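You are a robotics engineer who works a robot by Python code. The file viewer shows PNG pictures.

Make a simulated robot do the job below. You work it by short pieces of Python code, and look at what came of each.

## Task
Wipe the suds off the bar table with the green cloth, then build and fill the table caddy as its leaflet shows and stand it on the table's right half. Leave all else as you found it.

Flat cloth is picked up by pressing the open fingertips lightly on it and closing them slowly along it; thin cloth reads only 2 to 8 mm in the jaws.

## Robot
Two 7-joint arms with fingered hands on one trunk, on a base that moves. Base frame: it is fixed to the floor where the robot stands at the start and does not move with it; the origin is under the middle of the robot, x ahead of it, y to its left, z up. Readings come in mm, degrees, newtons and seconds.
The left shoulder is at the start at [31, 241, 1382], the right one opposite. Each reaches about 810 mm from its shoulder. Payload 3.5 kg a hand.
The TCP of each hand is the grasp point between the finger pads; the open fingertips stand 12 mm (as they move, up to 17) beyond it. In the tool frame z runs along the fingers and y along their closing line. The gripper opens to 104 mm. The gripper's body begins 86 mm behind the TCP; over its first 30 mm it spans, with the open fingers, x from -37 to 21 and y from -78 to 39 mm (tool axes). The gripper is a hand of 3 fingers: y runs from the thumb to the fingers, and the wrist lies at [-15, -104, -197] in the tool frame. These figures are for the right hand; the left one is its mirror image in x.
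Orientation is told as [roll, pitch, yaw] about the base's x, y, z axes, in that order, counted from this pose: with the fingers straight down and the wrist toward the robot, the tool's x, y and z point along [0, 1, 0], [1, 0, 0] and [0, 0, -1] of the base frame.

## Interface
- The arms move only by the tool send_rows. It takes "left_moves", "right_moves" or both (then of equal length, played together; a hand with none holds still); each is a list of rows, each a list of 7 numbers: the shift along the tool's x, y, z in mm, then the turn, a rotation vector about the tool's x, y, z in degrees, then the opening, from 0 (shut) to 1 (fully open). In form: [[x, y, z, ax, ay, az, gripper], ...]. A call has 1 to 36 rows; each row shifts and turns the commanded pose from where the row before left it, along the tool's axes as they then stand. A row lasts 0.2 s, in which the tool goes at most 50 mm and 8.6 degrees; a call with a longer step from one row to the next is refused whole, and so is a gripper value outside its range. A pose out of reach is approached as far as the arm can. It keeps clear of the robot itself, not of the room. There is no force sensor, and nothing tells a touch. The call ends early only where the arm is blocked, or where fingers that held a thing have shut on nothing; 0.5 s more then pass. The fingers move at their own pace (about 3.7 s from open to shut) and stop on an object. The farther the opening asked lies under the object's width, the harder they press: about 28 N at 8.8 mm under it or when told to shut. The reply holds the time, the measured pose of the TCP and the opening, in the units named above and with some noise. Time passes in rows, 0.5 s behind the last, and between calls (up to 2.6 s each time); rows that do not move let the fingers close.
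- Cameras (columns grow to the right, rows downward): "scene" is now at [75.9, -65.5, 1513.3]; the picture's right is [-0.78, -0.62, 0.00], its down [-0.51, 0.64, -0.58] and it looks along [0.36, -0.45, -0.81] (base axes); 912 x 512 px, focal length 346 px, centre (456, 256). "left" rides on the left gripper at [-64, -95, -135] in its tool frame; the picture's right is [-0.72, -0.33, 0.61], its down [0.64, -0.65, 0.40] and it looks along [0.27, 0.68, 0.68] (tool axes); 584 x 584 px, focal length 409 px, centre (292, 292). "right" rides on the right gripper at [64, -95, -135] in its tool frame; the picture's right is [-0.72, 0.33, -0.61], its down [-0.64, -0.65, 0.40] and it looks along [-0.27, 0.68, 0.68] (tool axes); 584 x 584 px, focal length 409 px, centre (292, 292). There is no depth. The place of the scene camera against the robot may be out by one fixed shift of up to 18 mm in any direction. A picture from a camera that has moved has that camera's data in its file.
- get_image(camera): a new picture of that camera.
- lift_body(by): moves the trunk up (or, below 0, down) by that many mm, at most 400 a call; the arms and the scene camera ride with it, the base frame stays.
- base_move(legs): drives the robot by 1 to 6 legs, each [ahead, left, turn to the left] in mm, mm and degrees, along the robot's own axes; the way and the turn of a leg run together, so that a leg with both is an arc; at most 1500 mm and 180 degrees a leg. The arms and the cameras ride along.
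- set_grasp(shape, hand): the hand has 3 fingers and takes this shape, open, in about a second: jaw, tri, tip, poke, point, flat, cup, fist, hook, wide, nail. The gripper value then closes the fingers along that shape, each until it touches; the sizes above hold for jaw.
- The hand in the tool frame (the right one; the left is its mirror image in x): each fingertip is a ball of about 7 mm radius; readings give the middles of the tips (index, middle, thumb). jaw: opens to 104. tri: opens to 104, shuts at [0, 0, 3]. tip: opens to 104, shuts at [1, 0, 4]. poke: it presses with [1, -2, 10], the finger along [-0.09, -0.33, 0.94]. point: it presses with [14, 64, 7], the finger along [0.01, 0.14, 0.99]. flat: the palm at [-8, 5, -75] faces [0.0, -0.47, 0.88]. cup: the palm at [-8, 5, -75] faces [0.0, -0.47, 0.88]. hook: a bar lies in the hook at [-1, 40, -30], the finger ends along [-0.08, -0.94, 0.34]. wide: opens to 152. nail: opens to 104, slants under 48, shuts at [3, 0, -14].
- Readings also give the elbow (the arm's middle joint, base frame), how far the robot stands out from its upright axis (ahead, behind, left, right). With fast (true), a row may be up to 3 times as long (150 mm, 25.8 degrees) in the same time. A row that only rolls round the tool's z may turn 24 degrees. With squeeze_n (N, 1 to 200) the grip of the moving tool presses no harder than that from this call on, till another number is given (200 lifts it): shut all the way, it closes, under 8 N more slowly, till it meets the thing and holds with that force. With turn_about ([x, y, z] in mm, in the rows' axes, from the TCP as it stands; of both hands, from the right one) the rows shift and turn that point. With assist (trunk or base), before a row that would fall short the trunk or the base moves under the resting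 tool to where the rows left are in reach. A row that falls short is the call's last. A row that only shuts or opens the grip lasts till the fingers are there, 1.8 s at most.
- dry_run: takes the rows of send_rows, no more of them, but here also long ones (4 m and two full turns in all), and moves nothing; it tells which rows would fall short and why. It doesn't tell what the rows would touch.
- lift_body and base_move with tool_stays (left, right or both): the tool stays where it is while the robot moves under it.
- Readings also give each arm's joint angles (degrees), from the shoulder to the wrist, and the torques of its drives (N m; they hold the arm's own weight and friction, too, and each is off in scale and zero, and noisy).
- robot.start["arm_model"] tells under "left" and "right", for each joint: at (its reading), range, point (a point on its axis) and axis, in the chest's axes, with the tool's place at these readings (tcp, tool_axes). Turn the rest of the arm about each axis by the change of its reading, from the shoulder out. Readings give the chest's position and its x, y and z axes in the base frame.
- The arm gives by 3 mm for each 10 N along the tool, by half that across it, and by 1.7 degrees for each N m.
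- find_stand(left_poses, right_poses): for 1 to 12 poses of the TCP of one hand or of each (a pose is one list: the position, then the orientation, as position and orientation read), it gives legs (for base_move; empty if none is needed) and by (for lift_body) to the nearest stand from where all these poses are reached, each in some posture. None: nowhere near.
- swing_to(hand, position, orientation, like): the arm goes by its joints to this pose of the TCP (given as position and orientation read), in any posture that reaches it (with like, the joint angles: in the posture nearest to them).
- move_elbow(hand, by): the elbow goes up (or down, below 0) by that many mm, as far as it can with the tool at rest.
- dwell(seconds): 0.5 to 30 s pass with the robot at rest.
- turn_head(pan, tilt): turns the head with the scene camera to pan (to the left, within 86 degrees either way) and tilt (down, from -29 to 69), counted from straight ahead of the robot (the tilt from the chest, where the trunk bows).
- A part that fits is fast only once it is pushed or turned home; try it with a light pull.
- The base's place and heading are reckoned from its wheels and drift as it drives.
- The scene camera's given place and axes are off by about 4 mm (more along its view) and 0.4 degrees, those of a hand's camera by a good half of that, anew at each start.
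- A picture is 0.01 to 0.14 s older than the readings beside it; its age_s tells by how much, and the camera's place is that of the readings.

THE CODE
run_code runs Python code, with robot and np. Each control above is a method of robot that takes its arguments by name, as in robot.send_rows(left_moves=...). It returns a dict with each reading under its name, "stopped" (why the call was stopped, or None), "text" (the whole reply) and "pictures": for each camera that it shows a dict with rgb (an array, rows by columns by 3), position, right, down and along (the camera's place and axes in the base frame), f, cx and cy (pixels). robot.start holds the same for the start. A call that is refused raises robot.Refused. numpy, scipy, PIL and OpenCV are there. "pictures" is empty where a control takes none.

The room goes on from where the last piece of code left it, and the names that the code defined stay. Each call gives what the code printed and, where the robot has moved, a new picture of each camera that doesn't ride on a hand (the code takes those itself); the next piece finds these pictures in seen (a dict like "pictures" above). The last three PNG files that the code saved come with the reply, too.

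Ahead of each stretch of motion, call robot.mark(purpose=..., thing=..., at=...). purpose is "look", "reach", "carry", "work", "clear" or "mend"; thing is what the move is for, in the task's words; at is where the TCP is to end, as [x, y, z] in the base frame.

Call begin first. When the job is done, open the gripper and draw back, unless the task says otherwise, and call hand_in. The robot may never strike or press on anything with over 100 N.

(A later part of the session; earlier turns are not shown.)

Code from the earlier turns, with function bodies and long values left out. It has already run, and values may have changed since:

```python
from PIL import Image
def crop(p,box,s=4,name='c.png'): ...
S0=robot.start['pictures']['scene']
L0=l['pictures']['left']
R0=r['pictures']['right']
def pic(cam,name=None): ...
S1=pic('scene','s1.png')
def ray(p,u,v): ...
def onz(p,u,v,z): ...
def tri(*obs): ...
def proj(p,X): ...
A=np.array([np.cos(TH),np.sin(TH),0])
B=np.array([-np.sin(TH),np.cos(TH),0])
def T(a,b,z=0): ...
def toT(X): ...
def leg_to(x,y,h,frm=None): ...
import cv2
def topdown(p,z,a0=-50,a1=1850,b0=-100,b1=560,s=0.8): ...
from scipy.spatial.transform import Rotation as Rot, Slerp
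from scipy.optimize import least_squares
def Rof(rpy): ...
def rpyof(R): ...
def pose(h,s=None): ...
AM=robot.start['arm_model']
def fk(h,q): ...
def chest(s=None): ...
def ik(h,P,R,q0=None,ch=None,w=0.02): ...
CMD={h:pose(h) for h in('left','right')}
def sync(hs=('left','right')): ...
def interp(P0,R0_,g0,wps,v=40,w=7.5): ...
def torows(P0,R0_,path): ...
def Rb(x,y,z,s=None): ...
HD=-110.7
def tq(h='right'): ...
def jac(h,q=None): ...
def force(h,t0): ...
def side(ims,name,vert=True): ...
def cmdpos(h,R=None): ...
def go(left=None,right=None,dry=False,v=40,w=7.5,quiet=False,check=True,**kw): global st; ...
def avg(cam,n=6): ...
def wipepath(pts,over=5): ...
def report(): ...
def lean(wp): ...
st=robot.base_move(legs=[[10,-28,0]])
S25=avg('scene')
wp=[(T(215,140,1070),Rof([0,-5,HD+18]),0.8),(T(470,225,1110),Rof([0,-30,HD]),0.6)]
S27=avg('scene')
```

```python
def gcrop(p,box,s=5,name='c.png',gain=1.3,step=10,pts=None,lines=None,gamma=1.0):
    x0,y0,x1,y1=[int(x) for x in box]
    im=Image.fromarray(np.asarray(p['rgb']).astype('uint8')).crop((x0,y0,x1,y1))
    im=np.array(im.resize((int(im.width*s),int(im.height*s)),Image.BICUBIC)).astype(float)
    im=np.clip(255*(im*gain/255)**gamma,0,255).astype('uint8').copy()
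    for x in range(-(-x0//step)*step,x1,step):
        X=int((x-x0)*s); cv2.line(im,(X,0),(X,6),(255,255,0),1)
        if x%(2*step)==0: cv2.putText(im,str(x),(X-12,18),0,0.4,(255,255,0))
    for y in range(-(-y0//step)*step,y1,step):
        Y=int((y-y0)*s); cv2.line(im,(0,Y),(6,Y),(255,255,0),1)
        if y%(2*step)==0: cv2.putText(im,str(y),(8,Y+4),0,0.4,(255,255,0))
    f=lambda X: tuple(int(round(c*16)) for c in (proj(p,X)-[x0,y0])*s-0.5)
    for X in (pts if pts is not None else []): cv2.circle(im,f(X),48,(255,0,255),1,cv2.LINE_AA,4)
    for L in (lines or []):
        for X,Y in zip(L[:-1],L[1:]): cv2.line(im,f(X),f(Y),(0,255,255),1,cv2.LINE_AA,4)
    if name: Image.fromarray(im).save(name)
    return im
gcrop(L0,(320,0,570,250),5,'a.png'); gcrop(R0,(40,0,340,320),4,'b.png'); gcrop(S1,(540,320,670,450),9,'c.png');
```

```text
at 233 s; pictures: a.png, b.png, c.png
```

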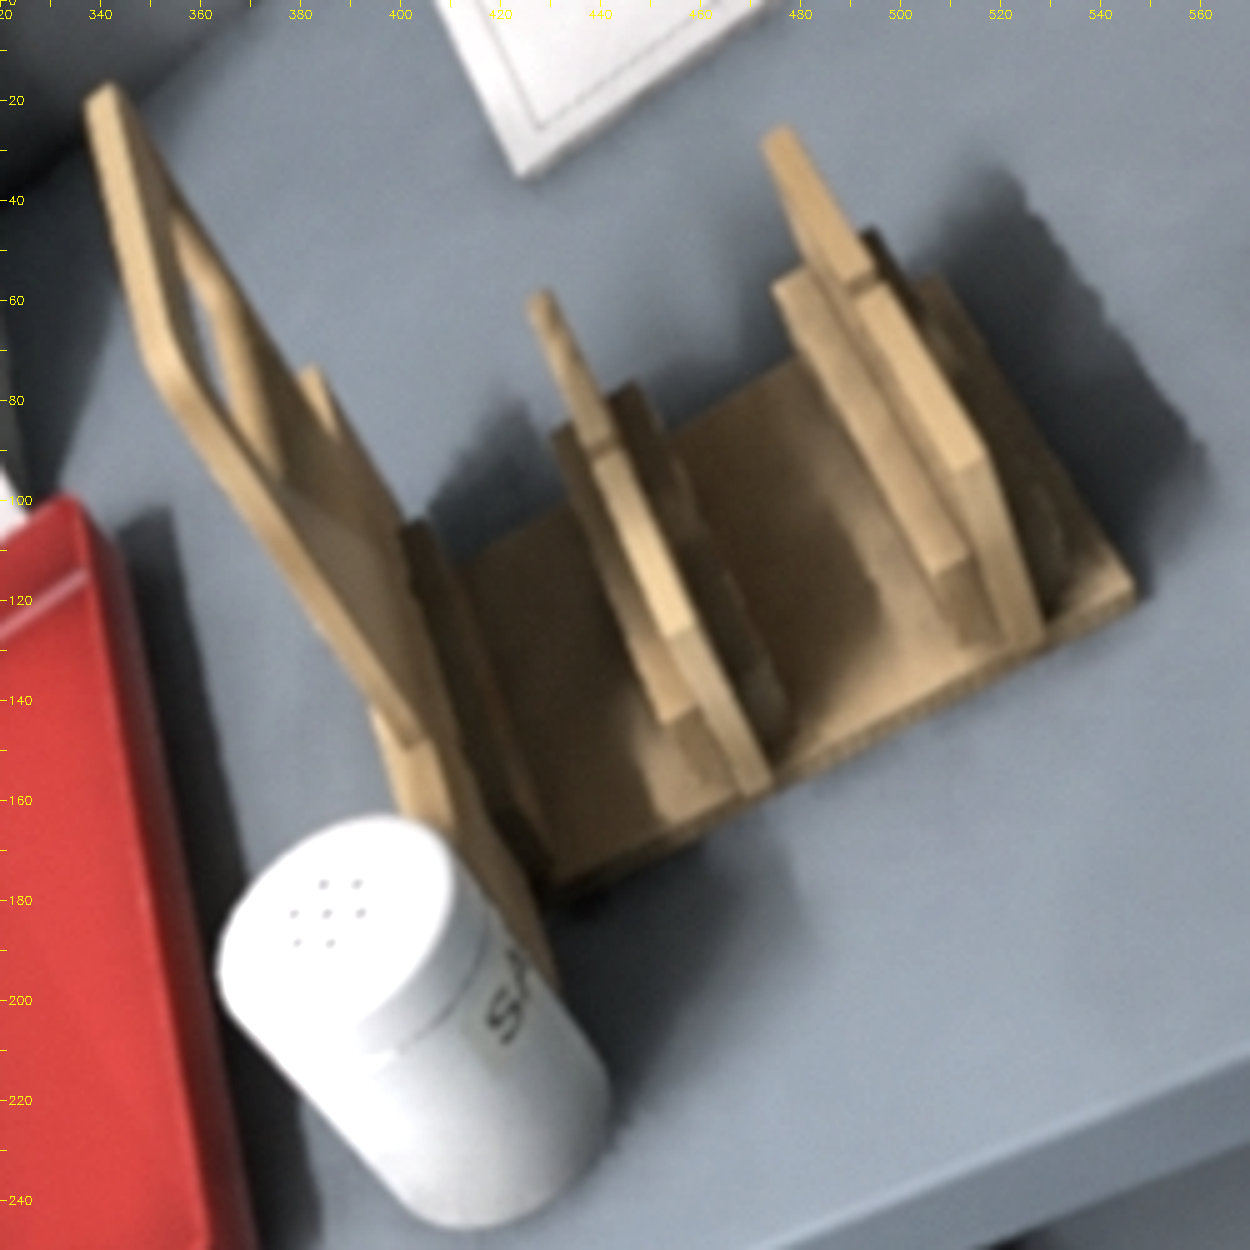

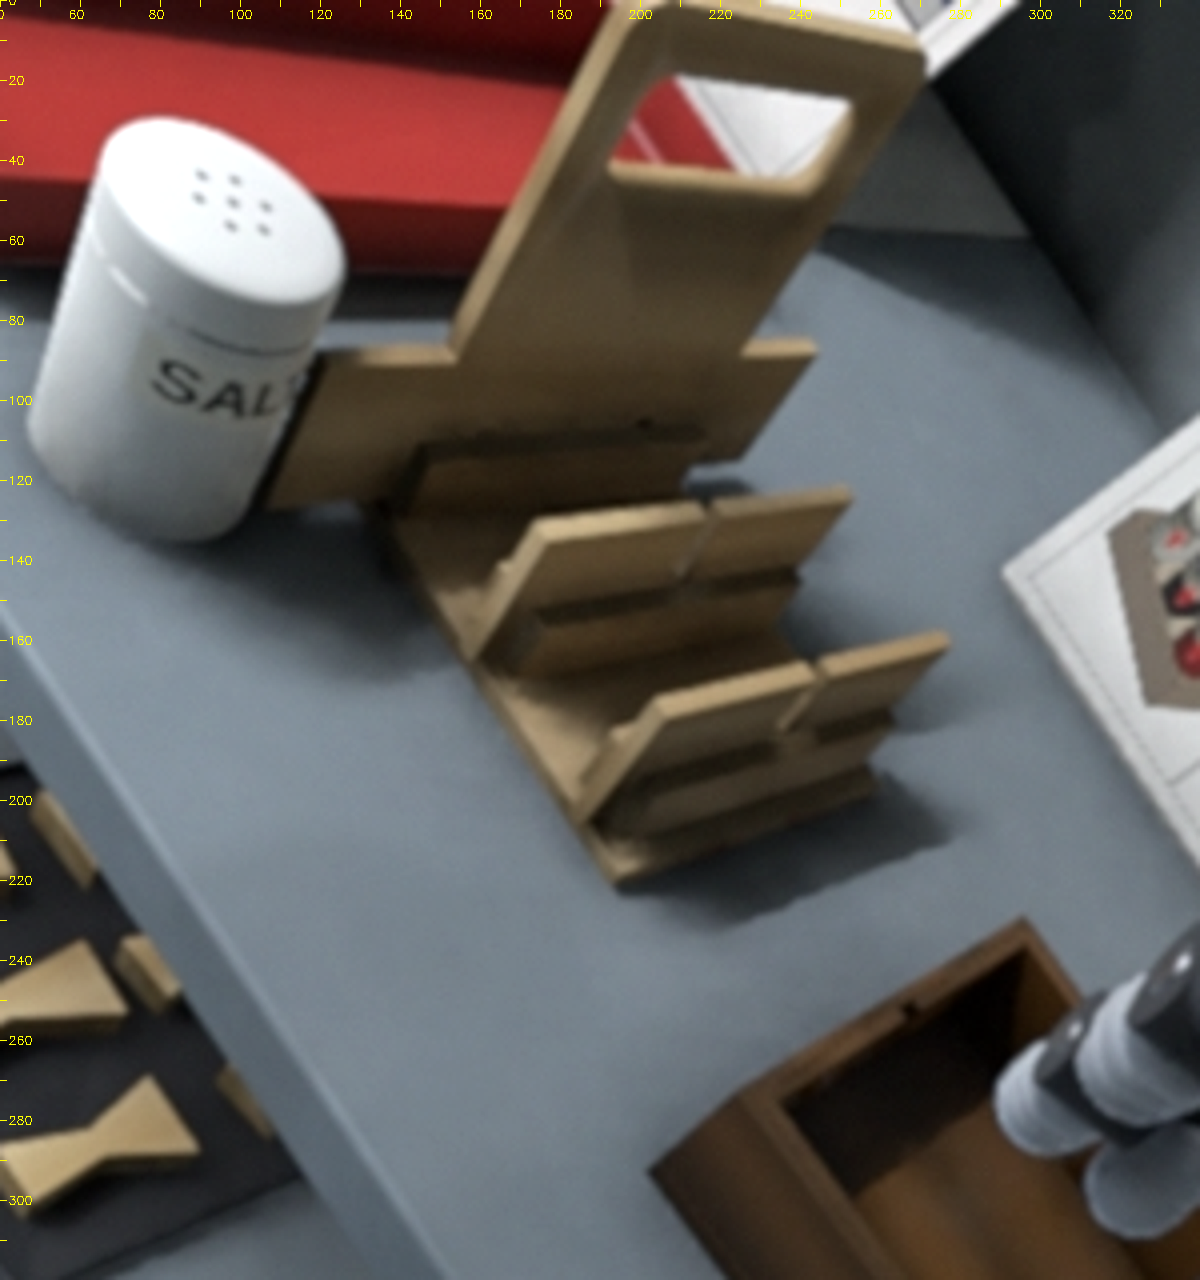

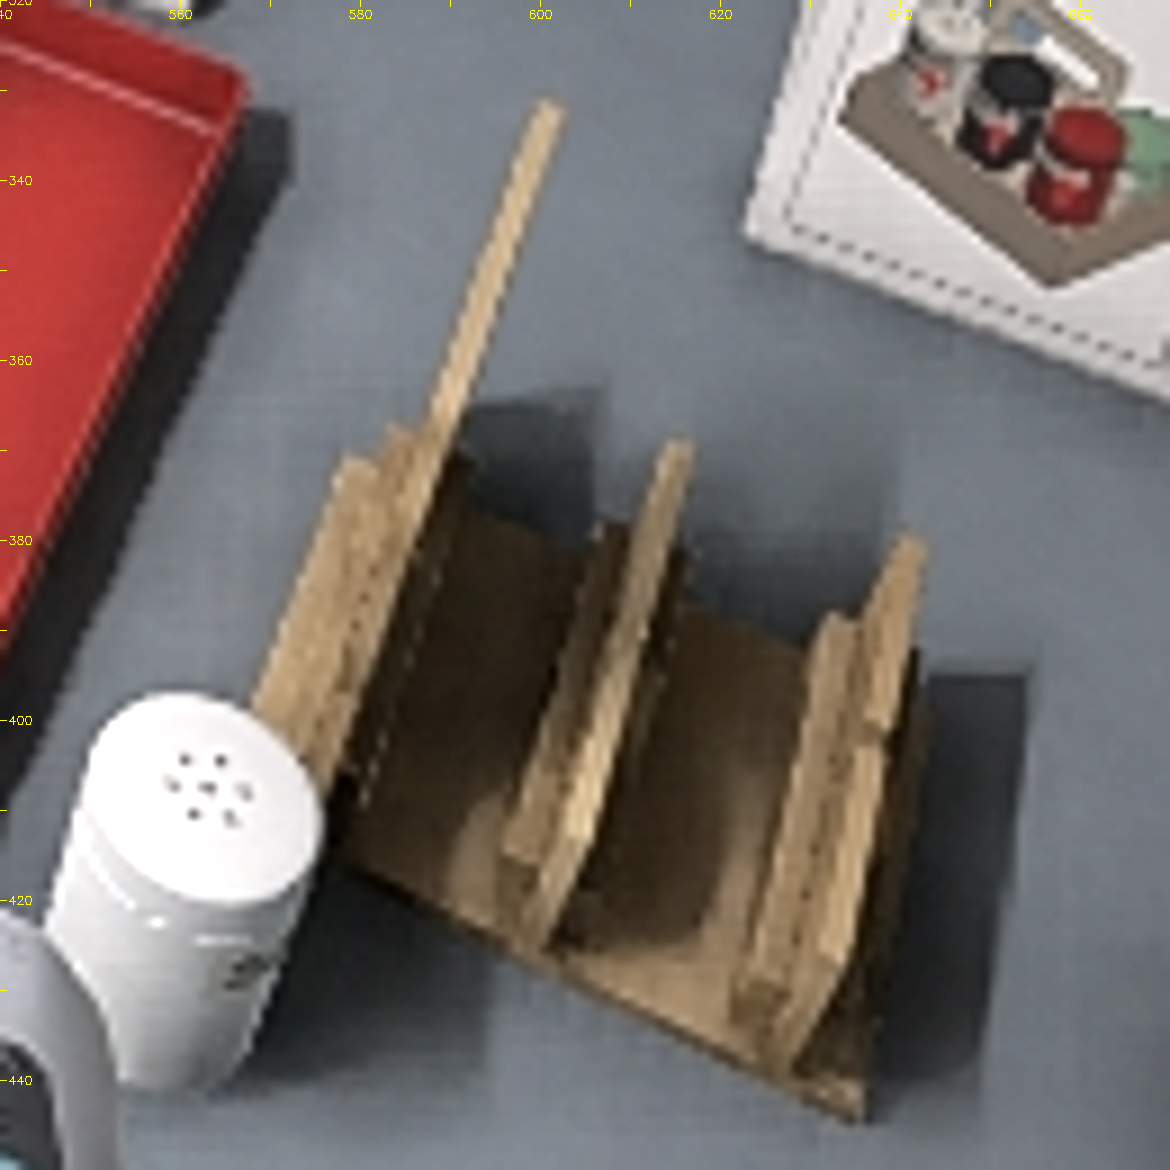

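```python
for p in (S0,S1): p['cam']='scene'
L0['cam']='left'; R0['cam']='right'
_pic=pic
def pic(cam,name=None):
    p=_pic(cam,name); p['cam']=cam; return p
OBS={'salt':[(L0,385.3,182.7),(R0,98.3,50.5),(S1,563.1,407.6),(S0,287.4,293.4)],
'd1far':[(L0,475,26.7),(R0,276,159.5),(S1,641.3,379.8),(S0,327,221)],
'd1near':[(L0,513,92.5),(R0,205.5,177),(S1,632.7,426)],
'd2far':[(L0,427.7,59),(R0,252,123),(S1,615.5,369),(S0,305,230)],
'd2near':[(L0,455.5,126.5),(R0,175.5,132.5),(S1,604,413)],
'leaf':[(L0,424,35.5),(R0,290.5,142.5),(S1,622.7,346),(S0,299.4,208)],
'rack':[(L0,547,120),(R0,194.5,222),(S1,636,444.7),(S0,358,266)],
'hfar':[(L0,382,74),(R0,243.5,86.5)],
'hsh':[(L0,403,149),(R0,153.5,89)],
'boxTLfar':[(R0,296,229.5),(S1,683.5,414),(S0,366.5,218.5)],
'boxBLnear':[(R0,202,292.5),(S1,674,487.5),(S0,394.5,266.5)],
'boxTLnear':[(R0,225,273),(S0,391,253)],
}
def corr(p,c):
    M=np.array([p['right'],p['down'],p['along']]).T
    q=dict(p); q['position']=p['position']+M@c[:3]; M2=M@Rot.from_rotvec(np.radians(c[3:6])).as_matrix()
    if len(c)>6: q['position']=q['position']+Rot.from_euler('z',p.get('hd',0),degrees=True).apply(c[6:9])
    q['right'],q['down'],q['along']=M2.T; return q
def bundle(OBS):
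    names=list(OBS); X0=np.array([tri(*OBS[n])[0] for n in names])
    sig=np.r_[[2,2,3],[.25]*3,[2,2,3],[.25]*3,[4,4,6],[.4]*3,[10]*3]
    def un(x): return {'left':x[:6],'right':x[6:12],'scene':x[12:21]},x[21:].reshape(-1,3)
    def f(x):
        c,X=un(x); r=[x[:21]/sig]
        for n,Xi in zip(names,X):
            for p,u,v in OBS[n]: r.append((proj(corr(p,c[p['cam']]),Xi)-[u,v])/0.7)
        return np.concatenate(r)
    s=least_squares(f,np.r_[np.zeros(21),X0.ravel()]); c,X=un(s.x)
    print('rms px',np.sqrt(np.mean(s.fun[21:]**2))*0.7)
    return c,dict(zip(names,X))
CAL,PT=bundle(OBS)
with np.printoptions(precision=2): print(CAL)
U=-A; V=-B
def toU(X): X=np.array(X,float); return np.stack([X@U,X@V,X[...,2]],-1)
def UV(u,v,z=0): return u*U+v*V+np.array([0,0,z])
for n in PT: print(n,PT[n],toU(PT[n]),tri(*OBS[n][:2]))
def K(p): return corr(p,CAL[p['cam']])
zb=PT['rack'][2]
print('edge',[toU(onz(K(S0),u,v,zb)) for u,v in [(300,338),(510,235),(5,481)]])
for n,a_,b_ in [('red',(383.5,184.5),(733,400)),('black',(415,172.5),(789,423)),('green',(445,162),(847,451))]: print(n,toU(onz(K(S0),*a_,PT['salt'][2])),toU(onz(K(S1),*b_,PT['salt'][2])))
print('blue',toU(onz(K(R0),382,475,PT['salt'][2])),'leg',toU(onz(K(S0),475,330,0)),toU(onz(K(R0),95,525,0)))
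```

```text
rms px 0.2770380833419949
{'left': array([-0.09,  1.19, -0.24, -0.15,  0.04, -0.03]), 'right': array([ 1.39, -0.01,  0.16, -0.06,  0.06,  0.09]), 'scene': array([  1.6 ,   1.32,   5.5 ,  -0.04,  -0.11,  -0.14,   7.75,   5.32,
       -11.36])}
salt [ 561.2 -118.4  887.7] [566.9  87.6 887.7] (array([ 556.7, -119.2,  891.8]), [1.9, 1.9])
d1far [ 674.5 -299.8  865.1] [736.9 -42.  865.1] (array([ 667.7, -297.6,  870. ]), [2.0, 2.0])
d1near [ 561.3 -256.3  863.6] [615.7 -41.3 863.6] (array([ 557.4, -255. ,  867.5]), [1.6, 1.6])
d2far [ 694.  -249.3  864.8] [737.3  12.1 864.8] (array([ 686.6, -248. ,  870.1]), [1.8, 1.8])
d2near [ 579.9 -205.1  863.5] [615.   13.2 863.5] (array([ 575.8, -204.5,  867.5]), [1.3, 1.3])
leaf [ 820.2 -303.4  810.7] [874.5   6.1 810.7] (array([ 811.1, -301.1,  816.9]), [1.6, 1.6])
rack [ 558.  -277.1  805.7] [619.9 -61.9 805.7] (array([ 554.9, -275.7,  809.9]), [1.6, 1.6])
hfar [ 739.  -210.   865.7] [765.5  64.8 865.7] (array([ 731.2, -209.2,  870.8]), [1.7, 1.7])
hsh [ 609.5 -158.1  862.4] [626.1  67.6 862.4] (array([ 604.5, -158.2,  866.8]), [2.0, 2.0])
boxTLfar [ 613.6 -370.2  854.3] [ 704.9 -129.4  854.3] (array([ 594. , -367.3,  873.1]), [5.2, 5.2])
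boxBLnear [ 488.6 -330.4  805.4] [ 573.8 -136.4  805.4] (array([ 466.6, -325.6,  835.8]), [1.4, 1.4])
boxTLnear [ 490.  -331.3  852.6] [ 575.5 -136.7  852.6] (array([ 472. , -329. ,  879.4]), [6.4, 6.4])
edge [array([509.1, 110. , 805.7]), array([ 511. , -432.4,  805.7]), array([510.3, 607.3, 805.7])]
red [ 759.6 -204.7  887.7] [ 761.3 -204.2  887.7]
black [ 759.4 -293.8  887.7] [ 758.9 -294.1  887.7]
green [ 755.9 -381.9  887.7] [ 746.9 -375.   887.7]
blue [ 565.2 -370.3  887.7] leg [ 613.5 -433.7    0. ] [ 547.8 -390.8    0. ]
at 233 s; pictures: none, as the robot has not moved
```

```python
HB=-20.7
def chest_at(u,v,hd,z):
    bow=np.interp(z,[1200,1322,1382,1420],[11,5,1.7,0]); x=np.interp(z,[1200,1322,1382,1420],[60,28,10,0])
    Rz=Rot.from_euler('z',hd,degrees=True).as_matrix()
    return UV(u,v,z)+Rz@[x,0,0],Rz@Rot.from_euler('y',bow,degrees=True).as_matrix()
print(st['chest axes'],st['chest position'],st['robot x, y, heading'],st['stands out'])
keys=[('d1',690,-42,855,90),('d2',690,13,855,90),('d2up',690,13,920,90),('h',676,66,945,90),('hup',676,40,1015,90),('dinL',655,-200,905,87),('dinR',650,-260,905,87),('hin',635,-228,1010,-3),('hin2',635,-228,945,-3),
('blue',565,-370,880,-10),('bluein',668,-168,950,-48),('green',756,-380,880,10),('greenin',660,-288,950,42),('black',759,-294,880,45),('blackin',605,-230,950,87),('red',760,-205,880,0),('redin',602,-290,960,-48),('salt',567,88,880,90),('saltin',608,-170,960,42)]
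rg=np.array(AM['right']['range']); qm=np.array([25,40,-25,105,15,-70,20.])
def margin(q): return np.minimum(q-rg[:,0],rg[:,1]-q)
import itertools,time
t=time.time()
for u0,v0,dh,z in [(210,-50,0,1380),(210,50,0,1380),(210,-130,0,1380),(180,-100,15,1380),(180,-50,0,1325)]:
    ch=chest_at(u0,v0,HB+dh,z); out=[]
    for n,u,v,zz,yw in keys:
        q,e,el=ik('right',UV(u,v,zz),Rof([0,0,HB+yw]),qm,ch); m=margin(q); out.append(f'{n}:{m.min():.0f}(j{m.argmin()+1})'+(f'!{e}' if e>1 else ''))
    print(u0,v0,dh,z,' '.join(out))
print(time.time()-t)
```

```text
[[-0.3477, -0.9361, -0.0531], [0.9374, -0.3481, -0.0001], [-0.0184, -0.0498, 0.9986]] [-989.3, 202.4, 1323.4] [-981.7, 219.5, -110.4] [539.0, 240.0, 372.0, 572.0]
210 -50 0 1380 d1:10(j2)!2.2 d2:5(j2)!13.3 d2up:10(j2) h:5(j2) hup:15(j2) dinL:38(j6) dinR:35(j6) hin:24(j4) hin2:33(j4) blue:34(j4) bluein:16(j6) green:52(j2) greenin:47(j4) black:41(j2) blackin:36(j6) red:33(j2) redin:16(j6) salt:13(j2) saltin:33(j4)
210 50 0 1380 d1:25(j2) d2:18(j2) d2up:26(j2) h:23(j2) hup:29(j2) dinL:32(j6) dinR:29(j6) hin:24(j4) hin2:33(j4) blue:43(j4) bluein:19(j6) green:42(j4) greenin:53(j6) black:25(j4) blackin:29(j6) red:44(j2) redin:24(j6) salt:30(j2) saltin:33(j4)
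210 -130 0 1380 d1:2(j2)!19.6 d2:2(j2)!36.3 d2up:2(j2)!13.3 h:2(j2)!20.3 hup:2(j2) dinL:35(j2) dinR:40(j6) hin:23(j6) hin2:35(j2) blue:32(j4) bluein:12(j2) green:46(j2) greenin:45(j4) black:36(j2) blackin:40(j6) red:23(j2) redin:11(j6) salt:2(j2)!5.0 saltin:37(j4)
180 -100 15 1380 d1:23(j2) d2:10(j4)!5.6 d2up:22(j2) h:16(j2) hup:25(j2) dinL:45(j6) dinR:42(j6) hin:20(j4) hin2:29(j4) blue:28(j4) bluein:11(j6) green:63(j2) greenin:39(j4) black:54(j2) blackin:43(j4) red:40(j2) redin:11(j6) salt:19(j2) saltin:28(j4)
180 -50 0 1325 d1:16(j2) d2:5(j2)!1.2 d2up:13(j2) h:7(j2) hup:14(j2) dinL:32(j6) dinR:29(j6) hin:18(j6) hin2:28(j4) blue:26(j4) bluein:8(j6) green:54(j2) greenin:43(j4) black:44(j2) blackin:29(j6) red:34(j2) redin:6(j6) salt:15(j2) saltin:28(j4)
11.613023519515991
at 233 s; pictures: none, as the robot has not moved
```

```python
robot.mark(purpose='reach',thing='caddy divider',at=UV(690,-42,855).tolist())
st=robot.lift_body(by=60); print(st['stopped'])
w1=UV(-620,90); w2=UV(205,50)
l1=leg_to(w1[0],w1[1],HB); print(l1)
st=robot.base_move(legs=[l1]); print(st['stopped'],st['robot x, y, heading'])
if not st['stopped']:
    st=robot.base_move(legs=[leg_to(w2[0],w2[1],HB)]); print(st['stopped'],st['robot x, y, heading'],toU(st['chest position']))
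sync()
S30=avg('scene'); R30=avg('right'); L30=avg('left'); Image.fromarray(R30['rgb']).save('r.png'); Image.fromarray(L30['rgb']).save('l.png')
print(toU(pose('left')[0]),toU(pose('right')[0]),st['right_joint angles'],st['left_joint angles'])
```

```text
None
[114.45051672642441, 476.56100067548846, 89.69999999999999]
None [-549.8, 301.4, -21.2]
None [194.0, -20.4, -20.9] [ 198.4   47.4 1383.4]
[ 668.9  257.5 1166.3] [ 647.  -195.6 1170. ] [27.2, 58.7, -41.1, 138.7, 2.6, -72.0, 65.9] [4.9, 9.4, -7.9, 134.9, -4.1, -66.0, 13.0]
at 243 s; pictures: scene, r.png, l.png
```

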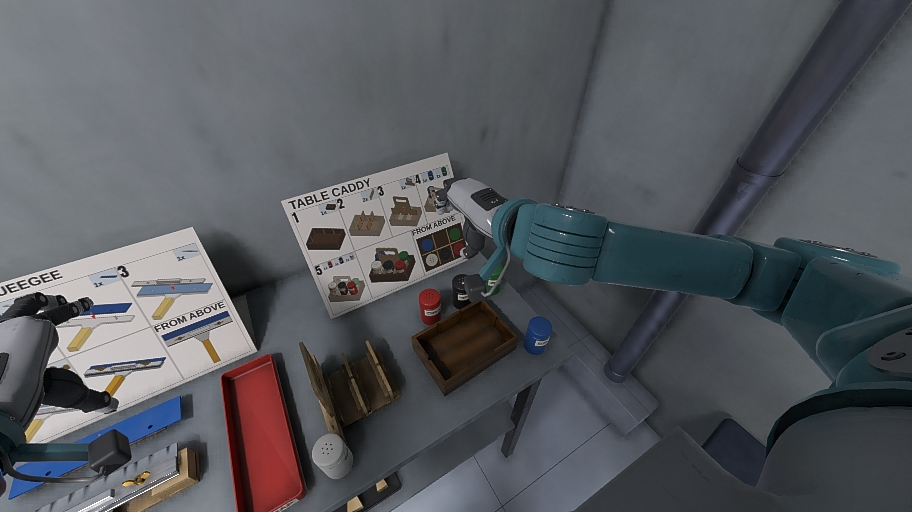

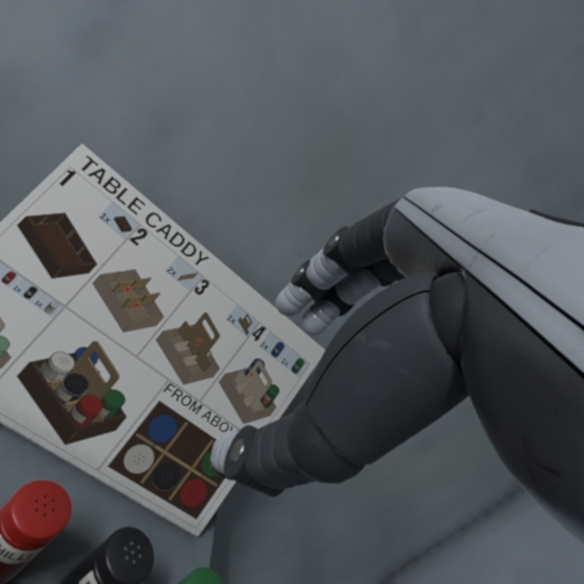

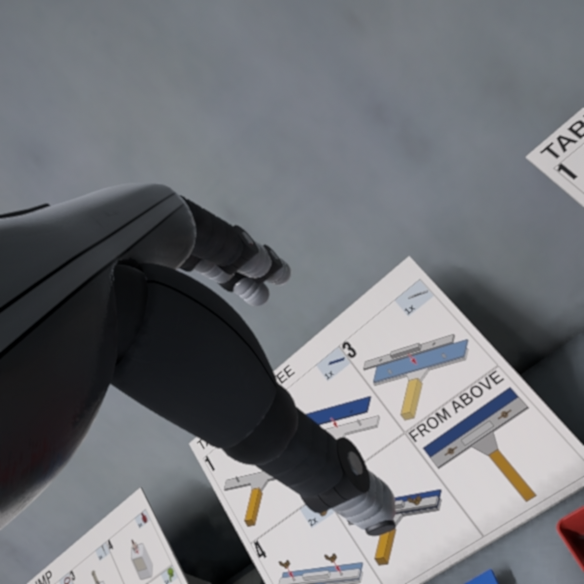

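```python
im=Image.fromarray(R30['rgb']).resize((584*4,584*4),Image.BICUBIC).rotate(38,Image.BICUBIC,center=(600,1350)).crop((0,750,1350,1950)); im.point(lambda x:min(255,x*1.7)).save('a.png')
S30['hd']=st['robot x, y, heading'][2]
def pic(cam,name=None):
    p=_pic(cam,name); p['cam']=cam; p['hd']=st['robot x, y, heading'][2]; return p
gcrop(K(S30),(280,260,570,490),5,'b.png',gain=1.6,pts=list(PT.values()));
```

```text
at 243 s; pictures: a.png, b.png
```

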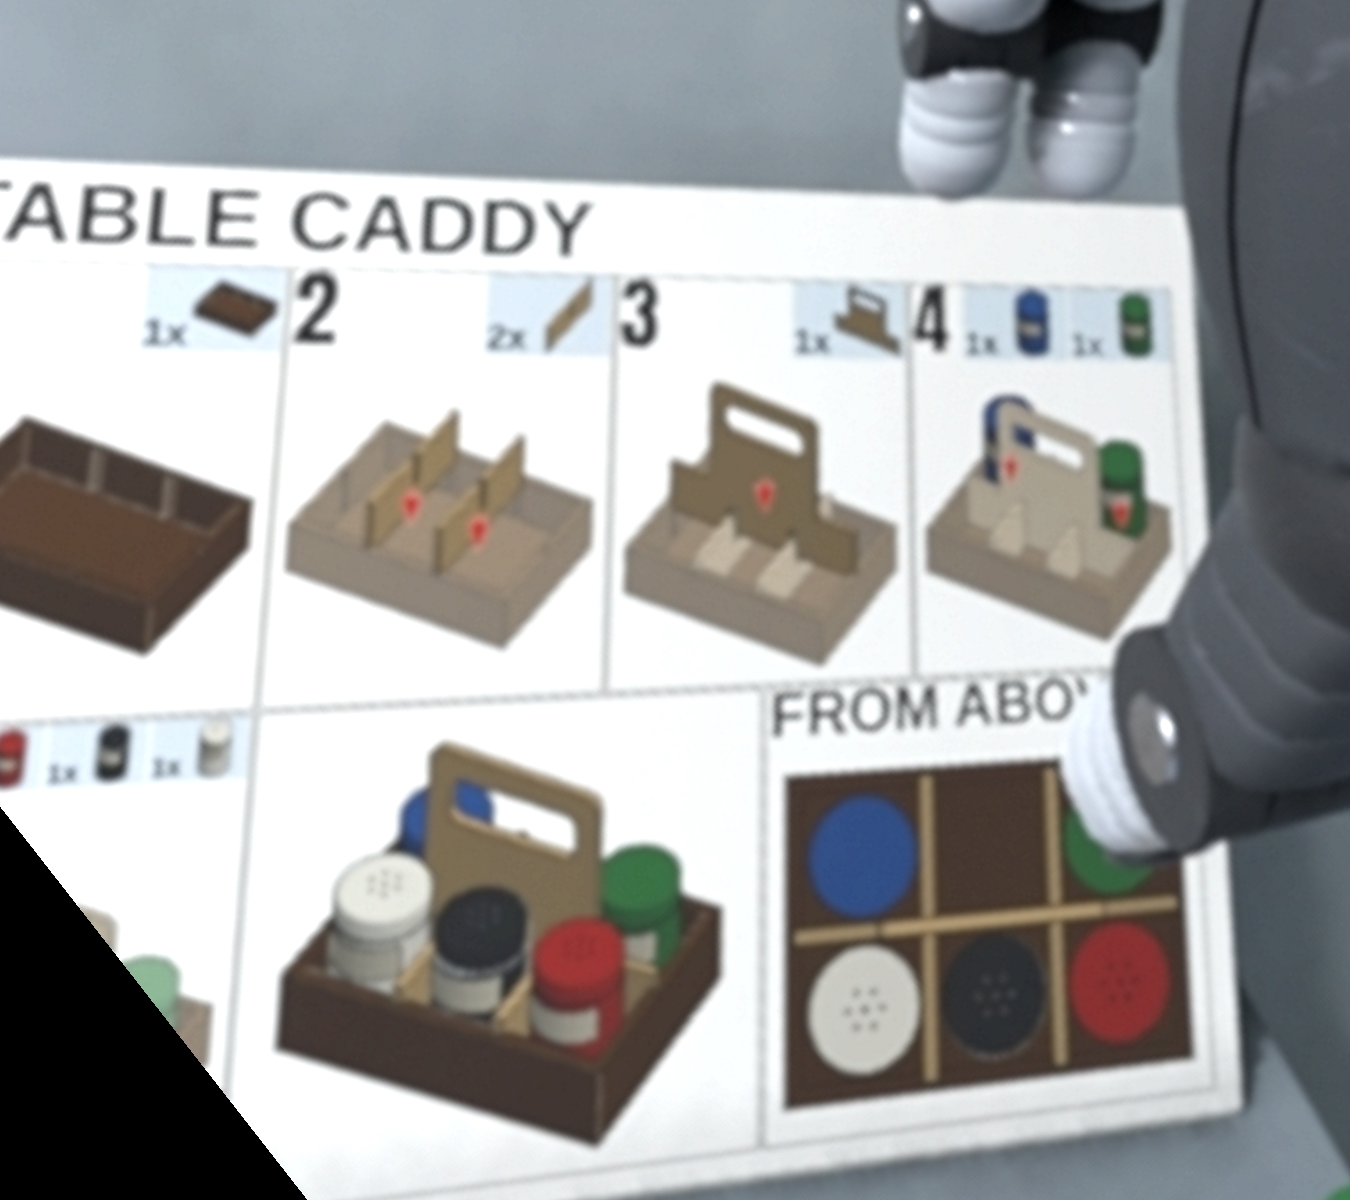

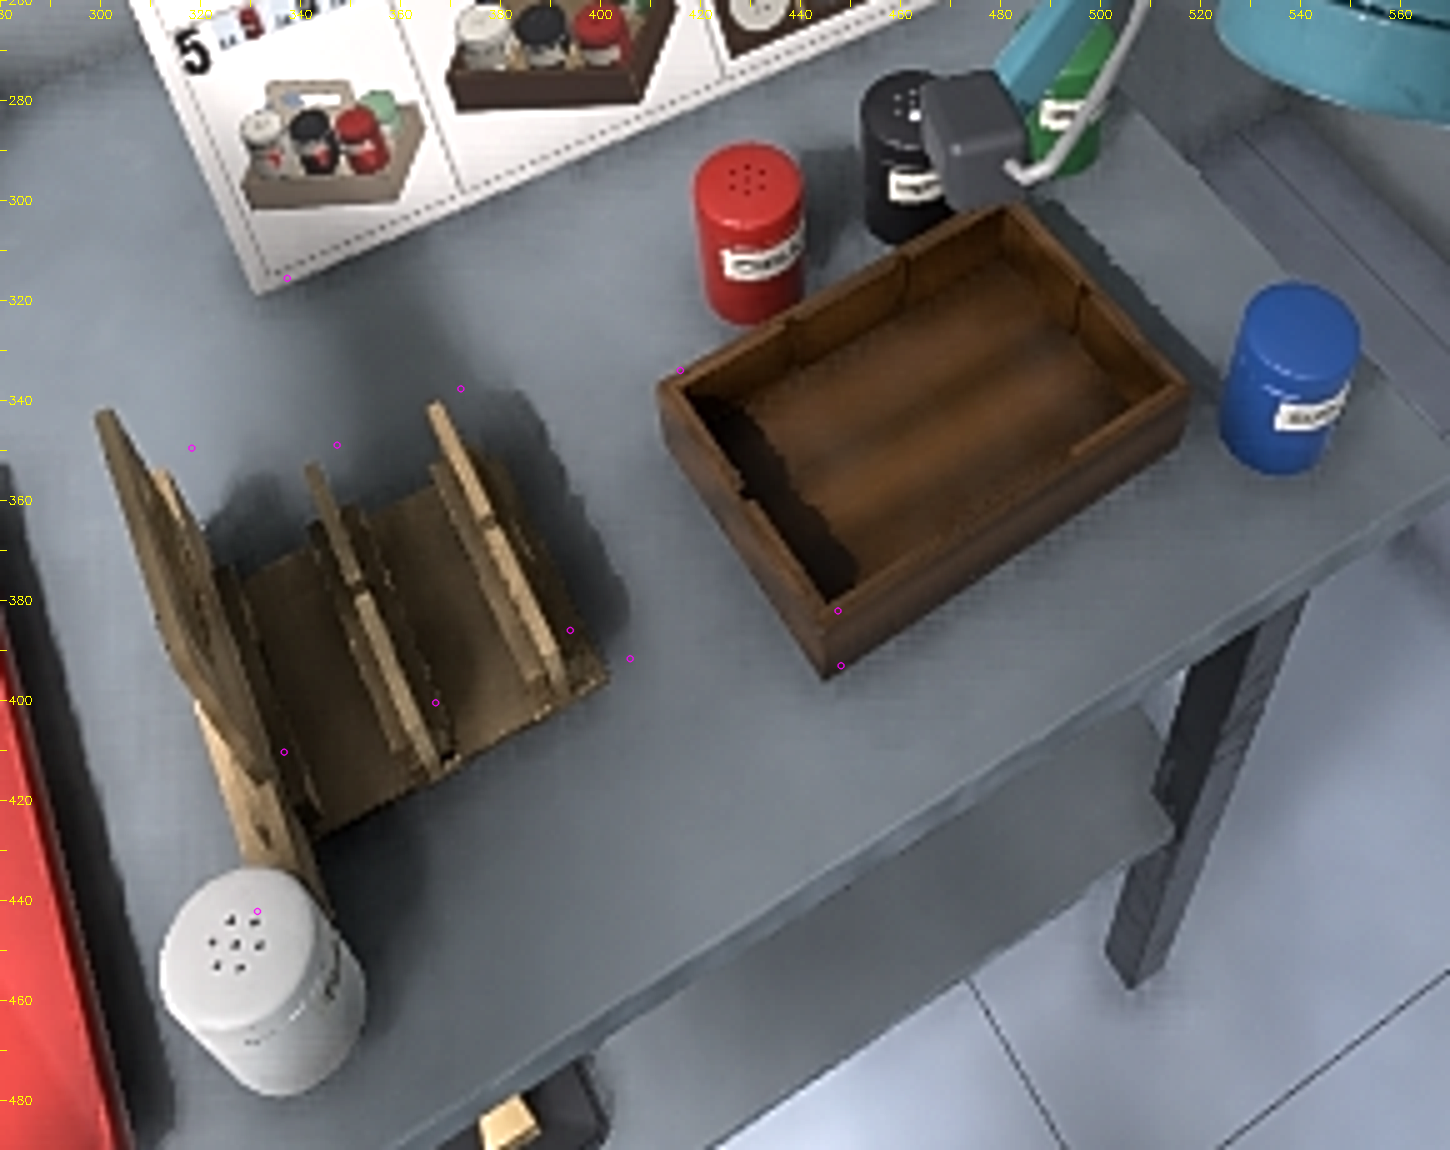

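```python
def RY(yaw,pitch=0,roll=0): return Rof([roll,pitch,HB+yaw])
def show(h='right'): print('  ',h,'uv',toU(pose(h)[0]),'cmd',toU(CMD[h][0]),'rpy',np.array(st[h+'_orientation'])-[0,0,HB],'elbow',toU(st[h+'_elbow']))
def snap(cam='right',name=None,n=6):
    p=avg(cam,n)
    if name: Image.fromarray(p['rgb']).save(name)
    return p
print([toU(onz(K(S30),u,v,864.5)) for u,v in [(367,340.5),(389.5,389),(342.3,353),(361.3,405)]])
CMD['right']=(cmdpos('right'),pose('right')[1])
robot.mark(purpose='reach',thing='first caddy divider',at=UV(687,-32,857).tolist())
go(right=[(UV(685,-120,1020),RY(55,-8),0.36)]); show(); R31=snap('right','r1.png')
go(right=[(UV(687,-33,900),RY(90),0.22)]); show(); R32=snap('right','r2.png'); S32=snap('scene')
```

```text
[array([736.4, -30.2, 864.5]), array([614.2, -31.5, 864.5]), array([733.8,  24. , 864.5]), array([612. ,  25.3, 864.5])]
right pos [ 597.4 -351.4 1020.2] err [-1.   3.   0.2] rpy [-0.1, -8.0, 34.7] gap 36.0 q [54.9, 47.6, -71.8, 91.7, 80.9, -37.8, -21.7]
   right uv [ 683.  -117.5 1020.2] cmd [ 685. -120. 1020.] rpy [-0.1 -8.  55.4] elbow [ 400.3 -399.6 1257.5]
right pos [ 629.9 -270.1  901.6] err [-1.1  3.6  1.6] rpy [0.2, -0.2, 69.5] gap 22.9 q [55.1, 12.3, -71.4, 39.9, 99.1, -57.2, -81.5]
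   right uv [684.7 -30.  901.6] cmd [687. -33. 900.] rpy [ 0.2 -0.2 90.2] elbow [ 464.8 -231.4 1215. ]
at 247 s; pictures: scene, r1.png, r2.png
```

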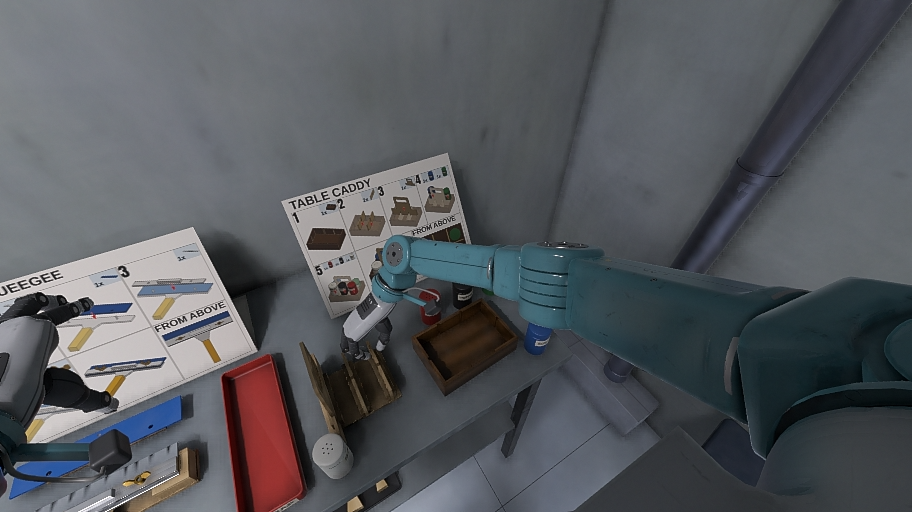

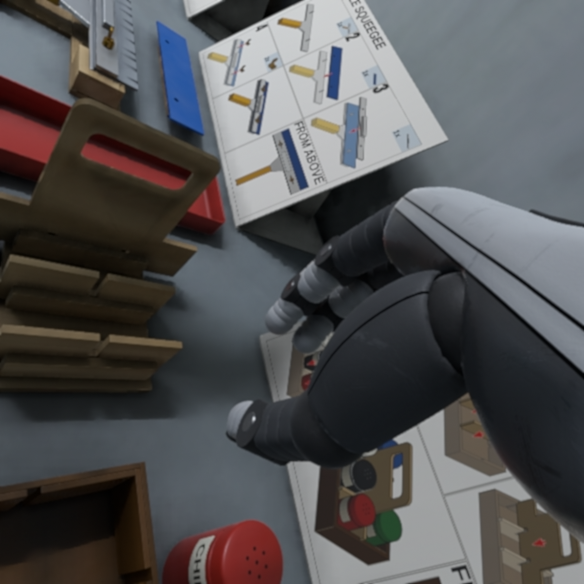

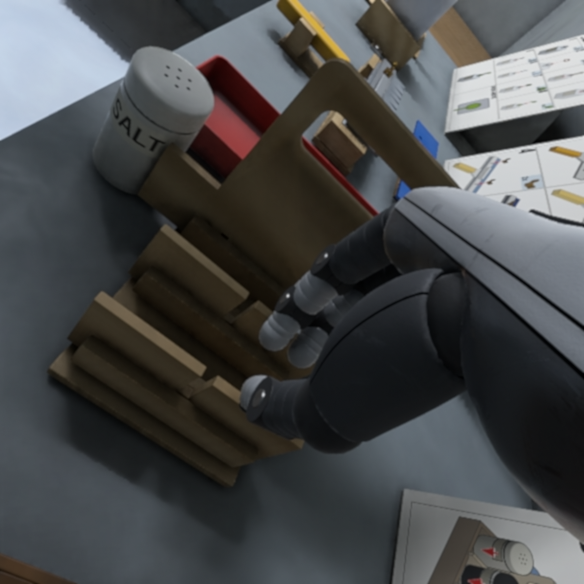

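```python
gcrop(R31,(0,180,240,400),6,'a.png',gain=2.2); gcrop(R32,(40,200,320,500),4,'b.png',gain=2.2); gcrop(R31,(0,440,180,584),7,'c.png',gain=2.8);
```

```text
at 247 s; pictures: a.png, b.png, c.png
```

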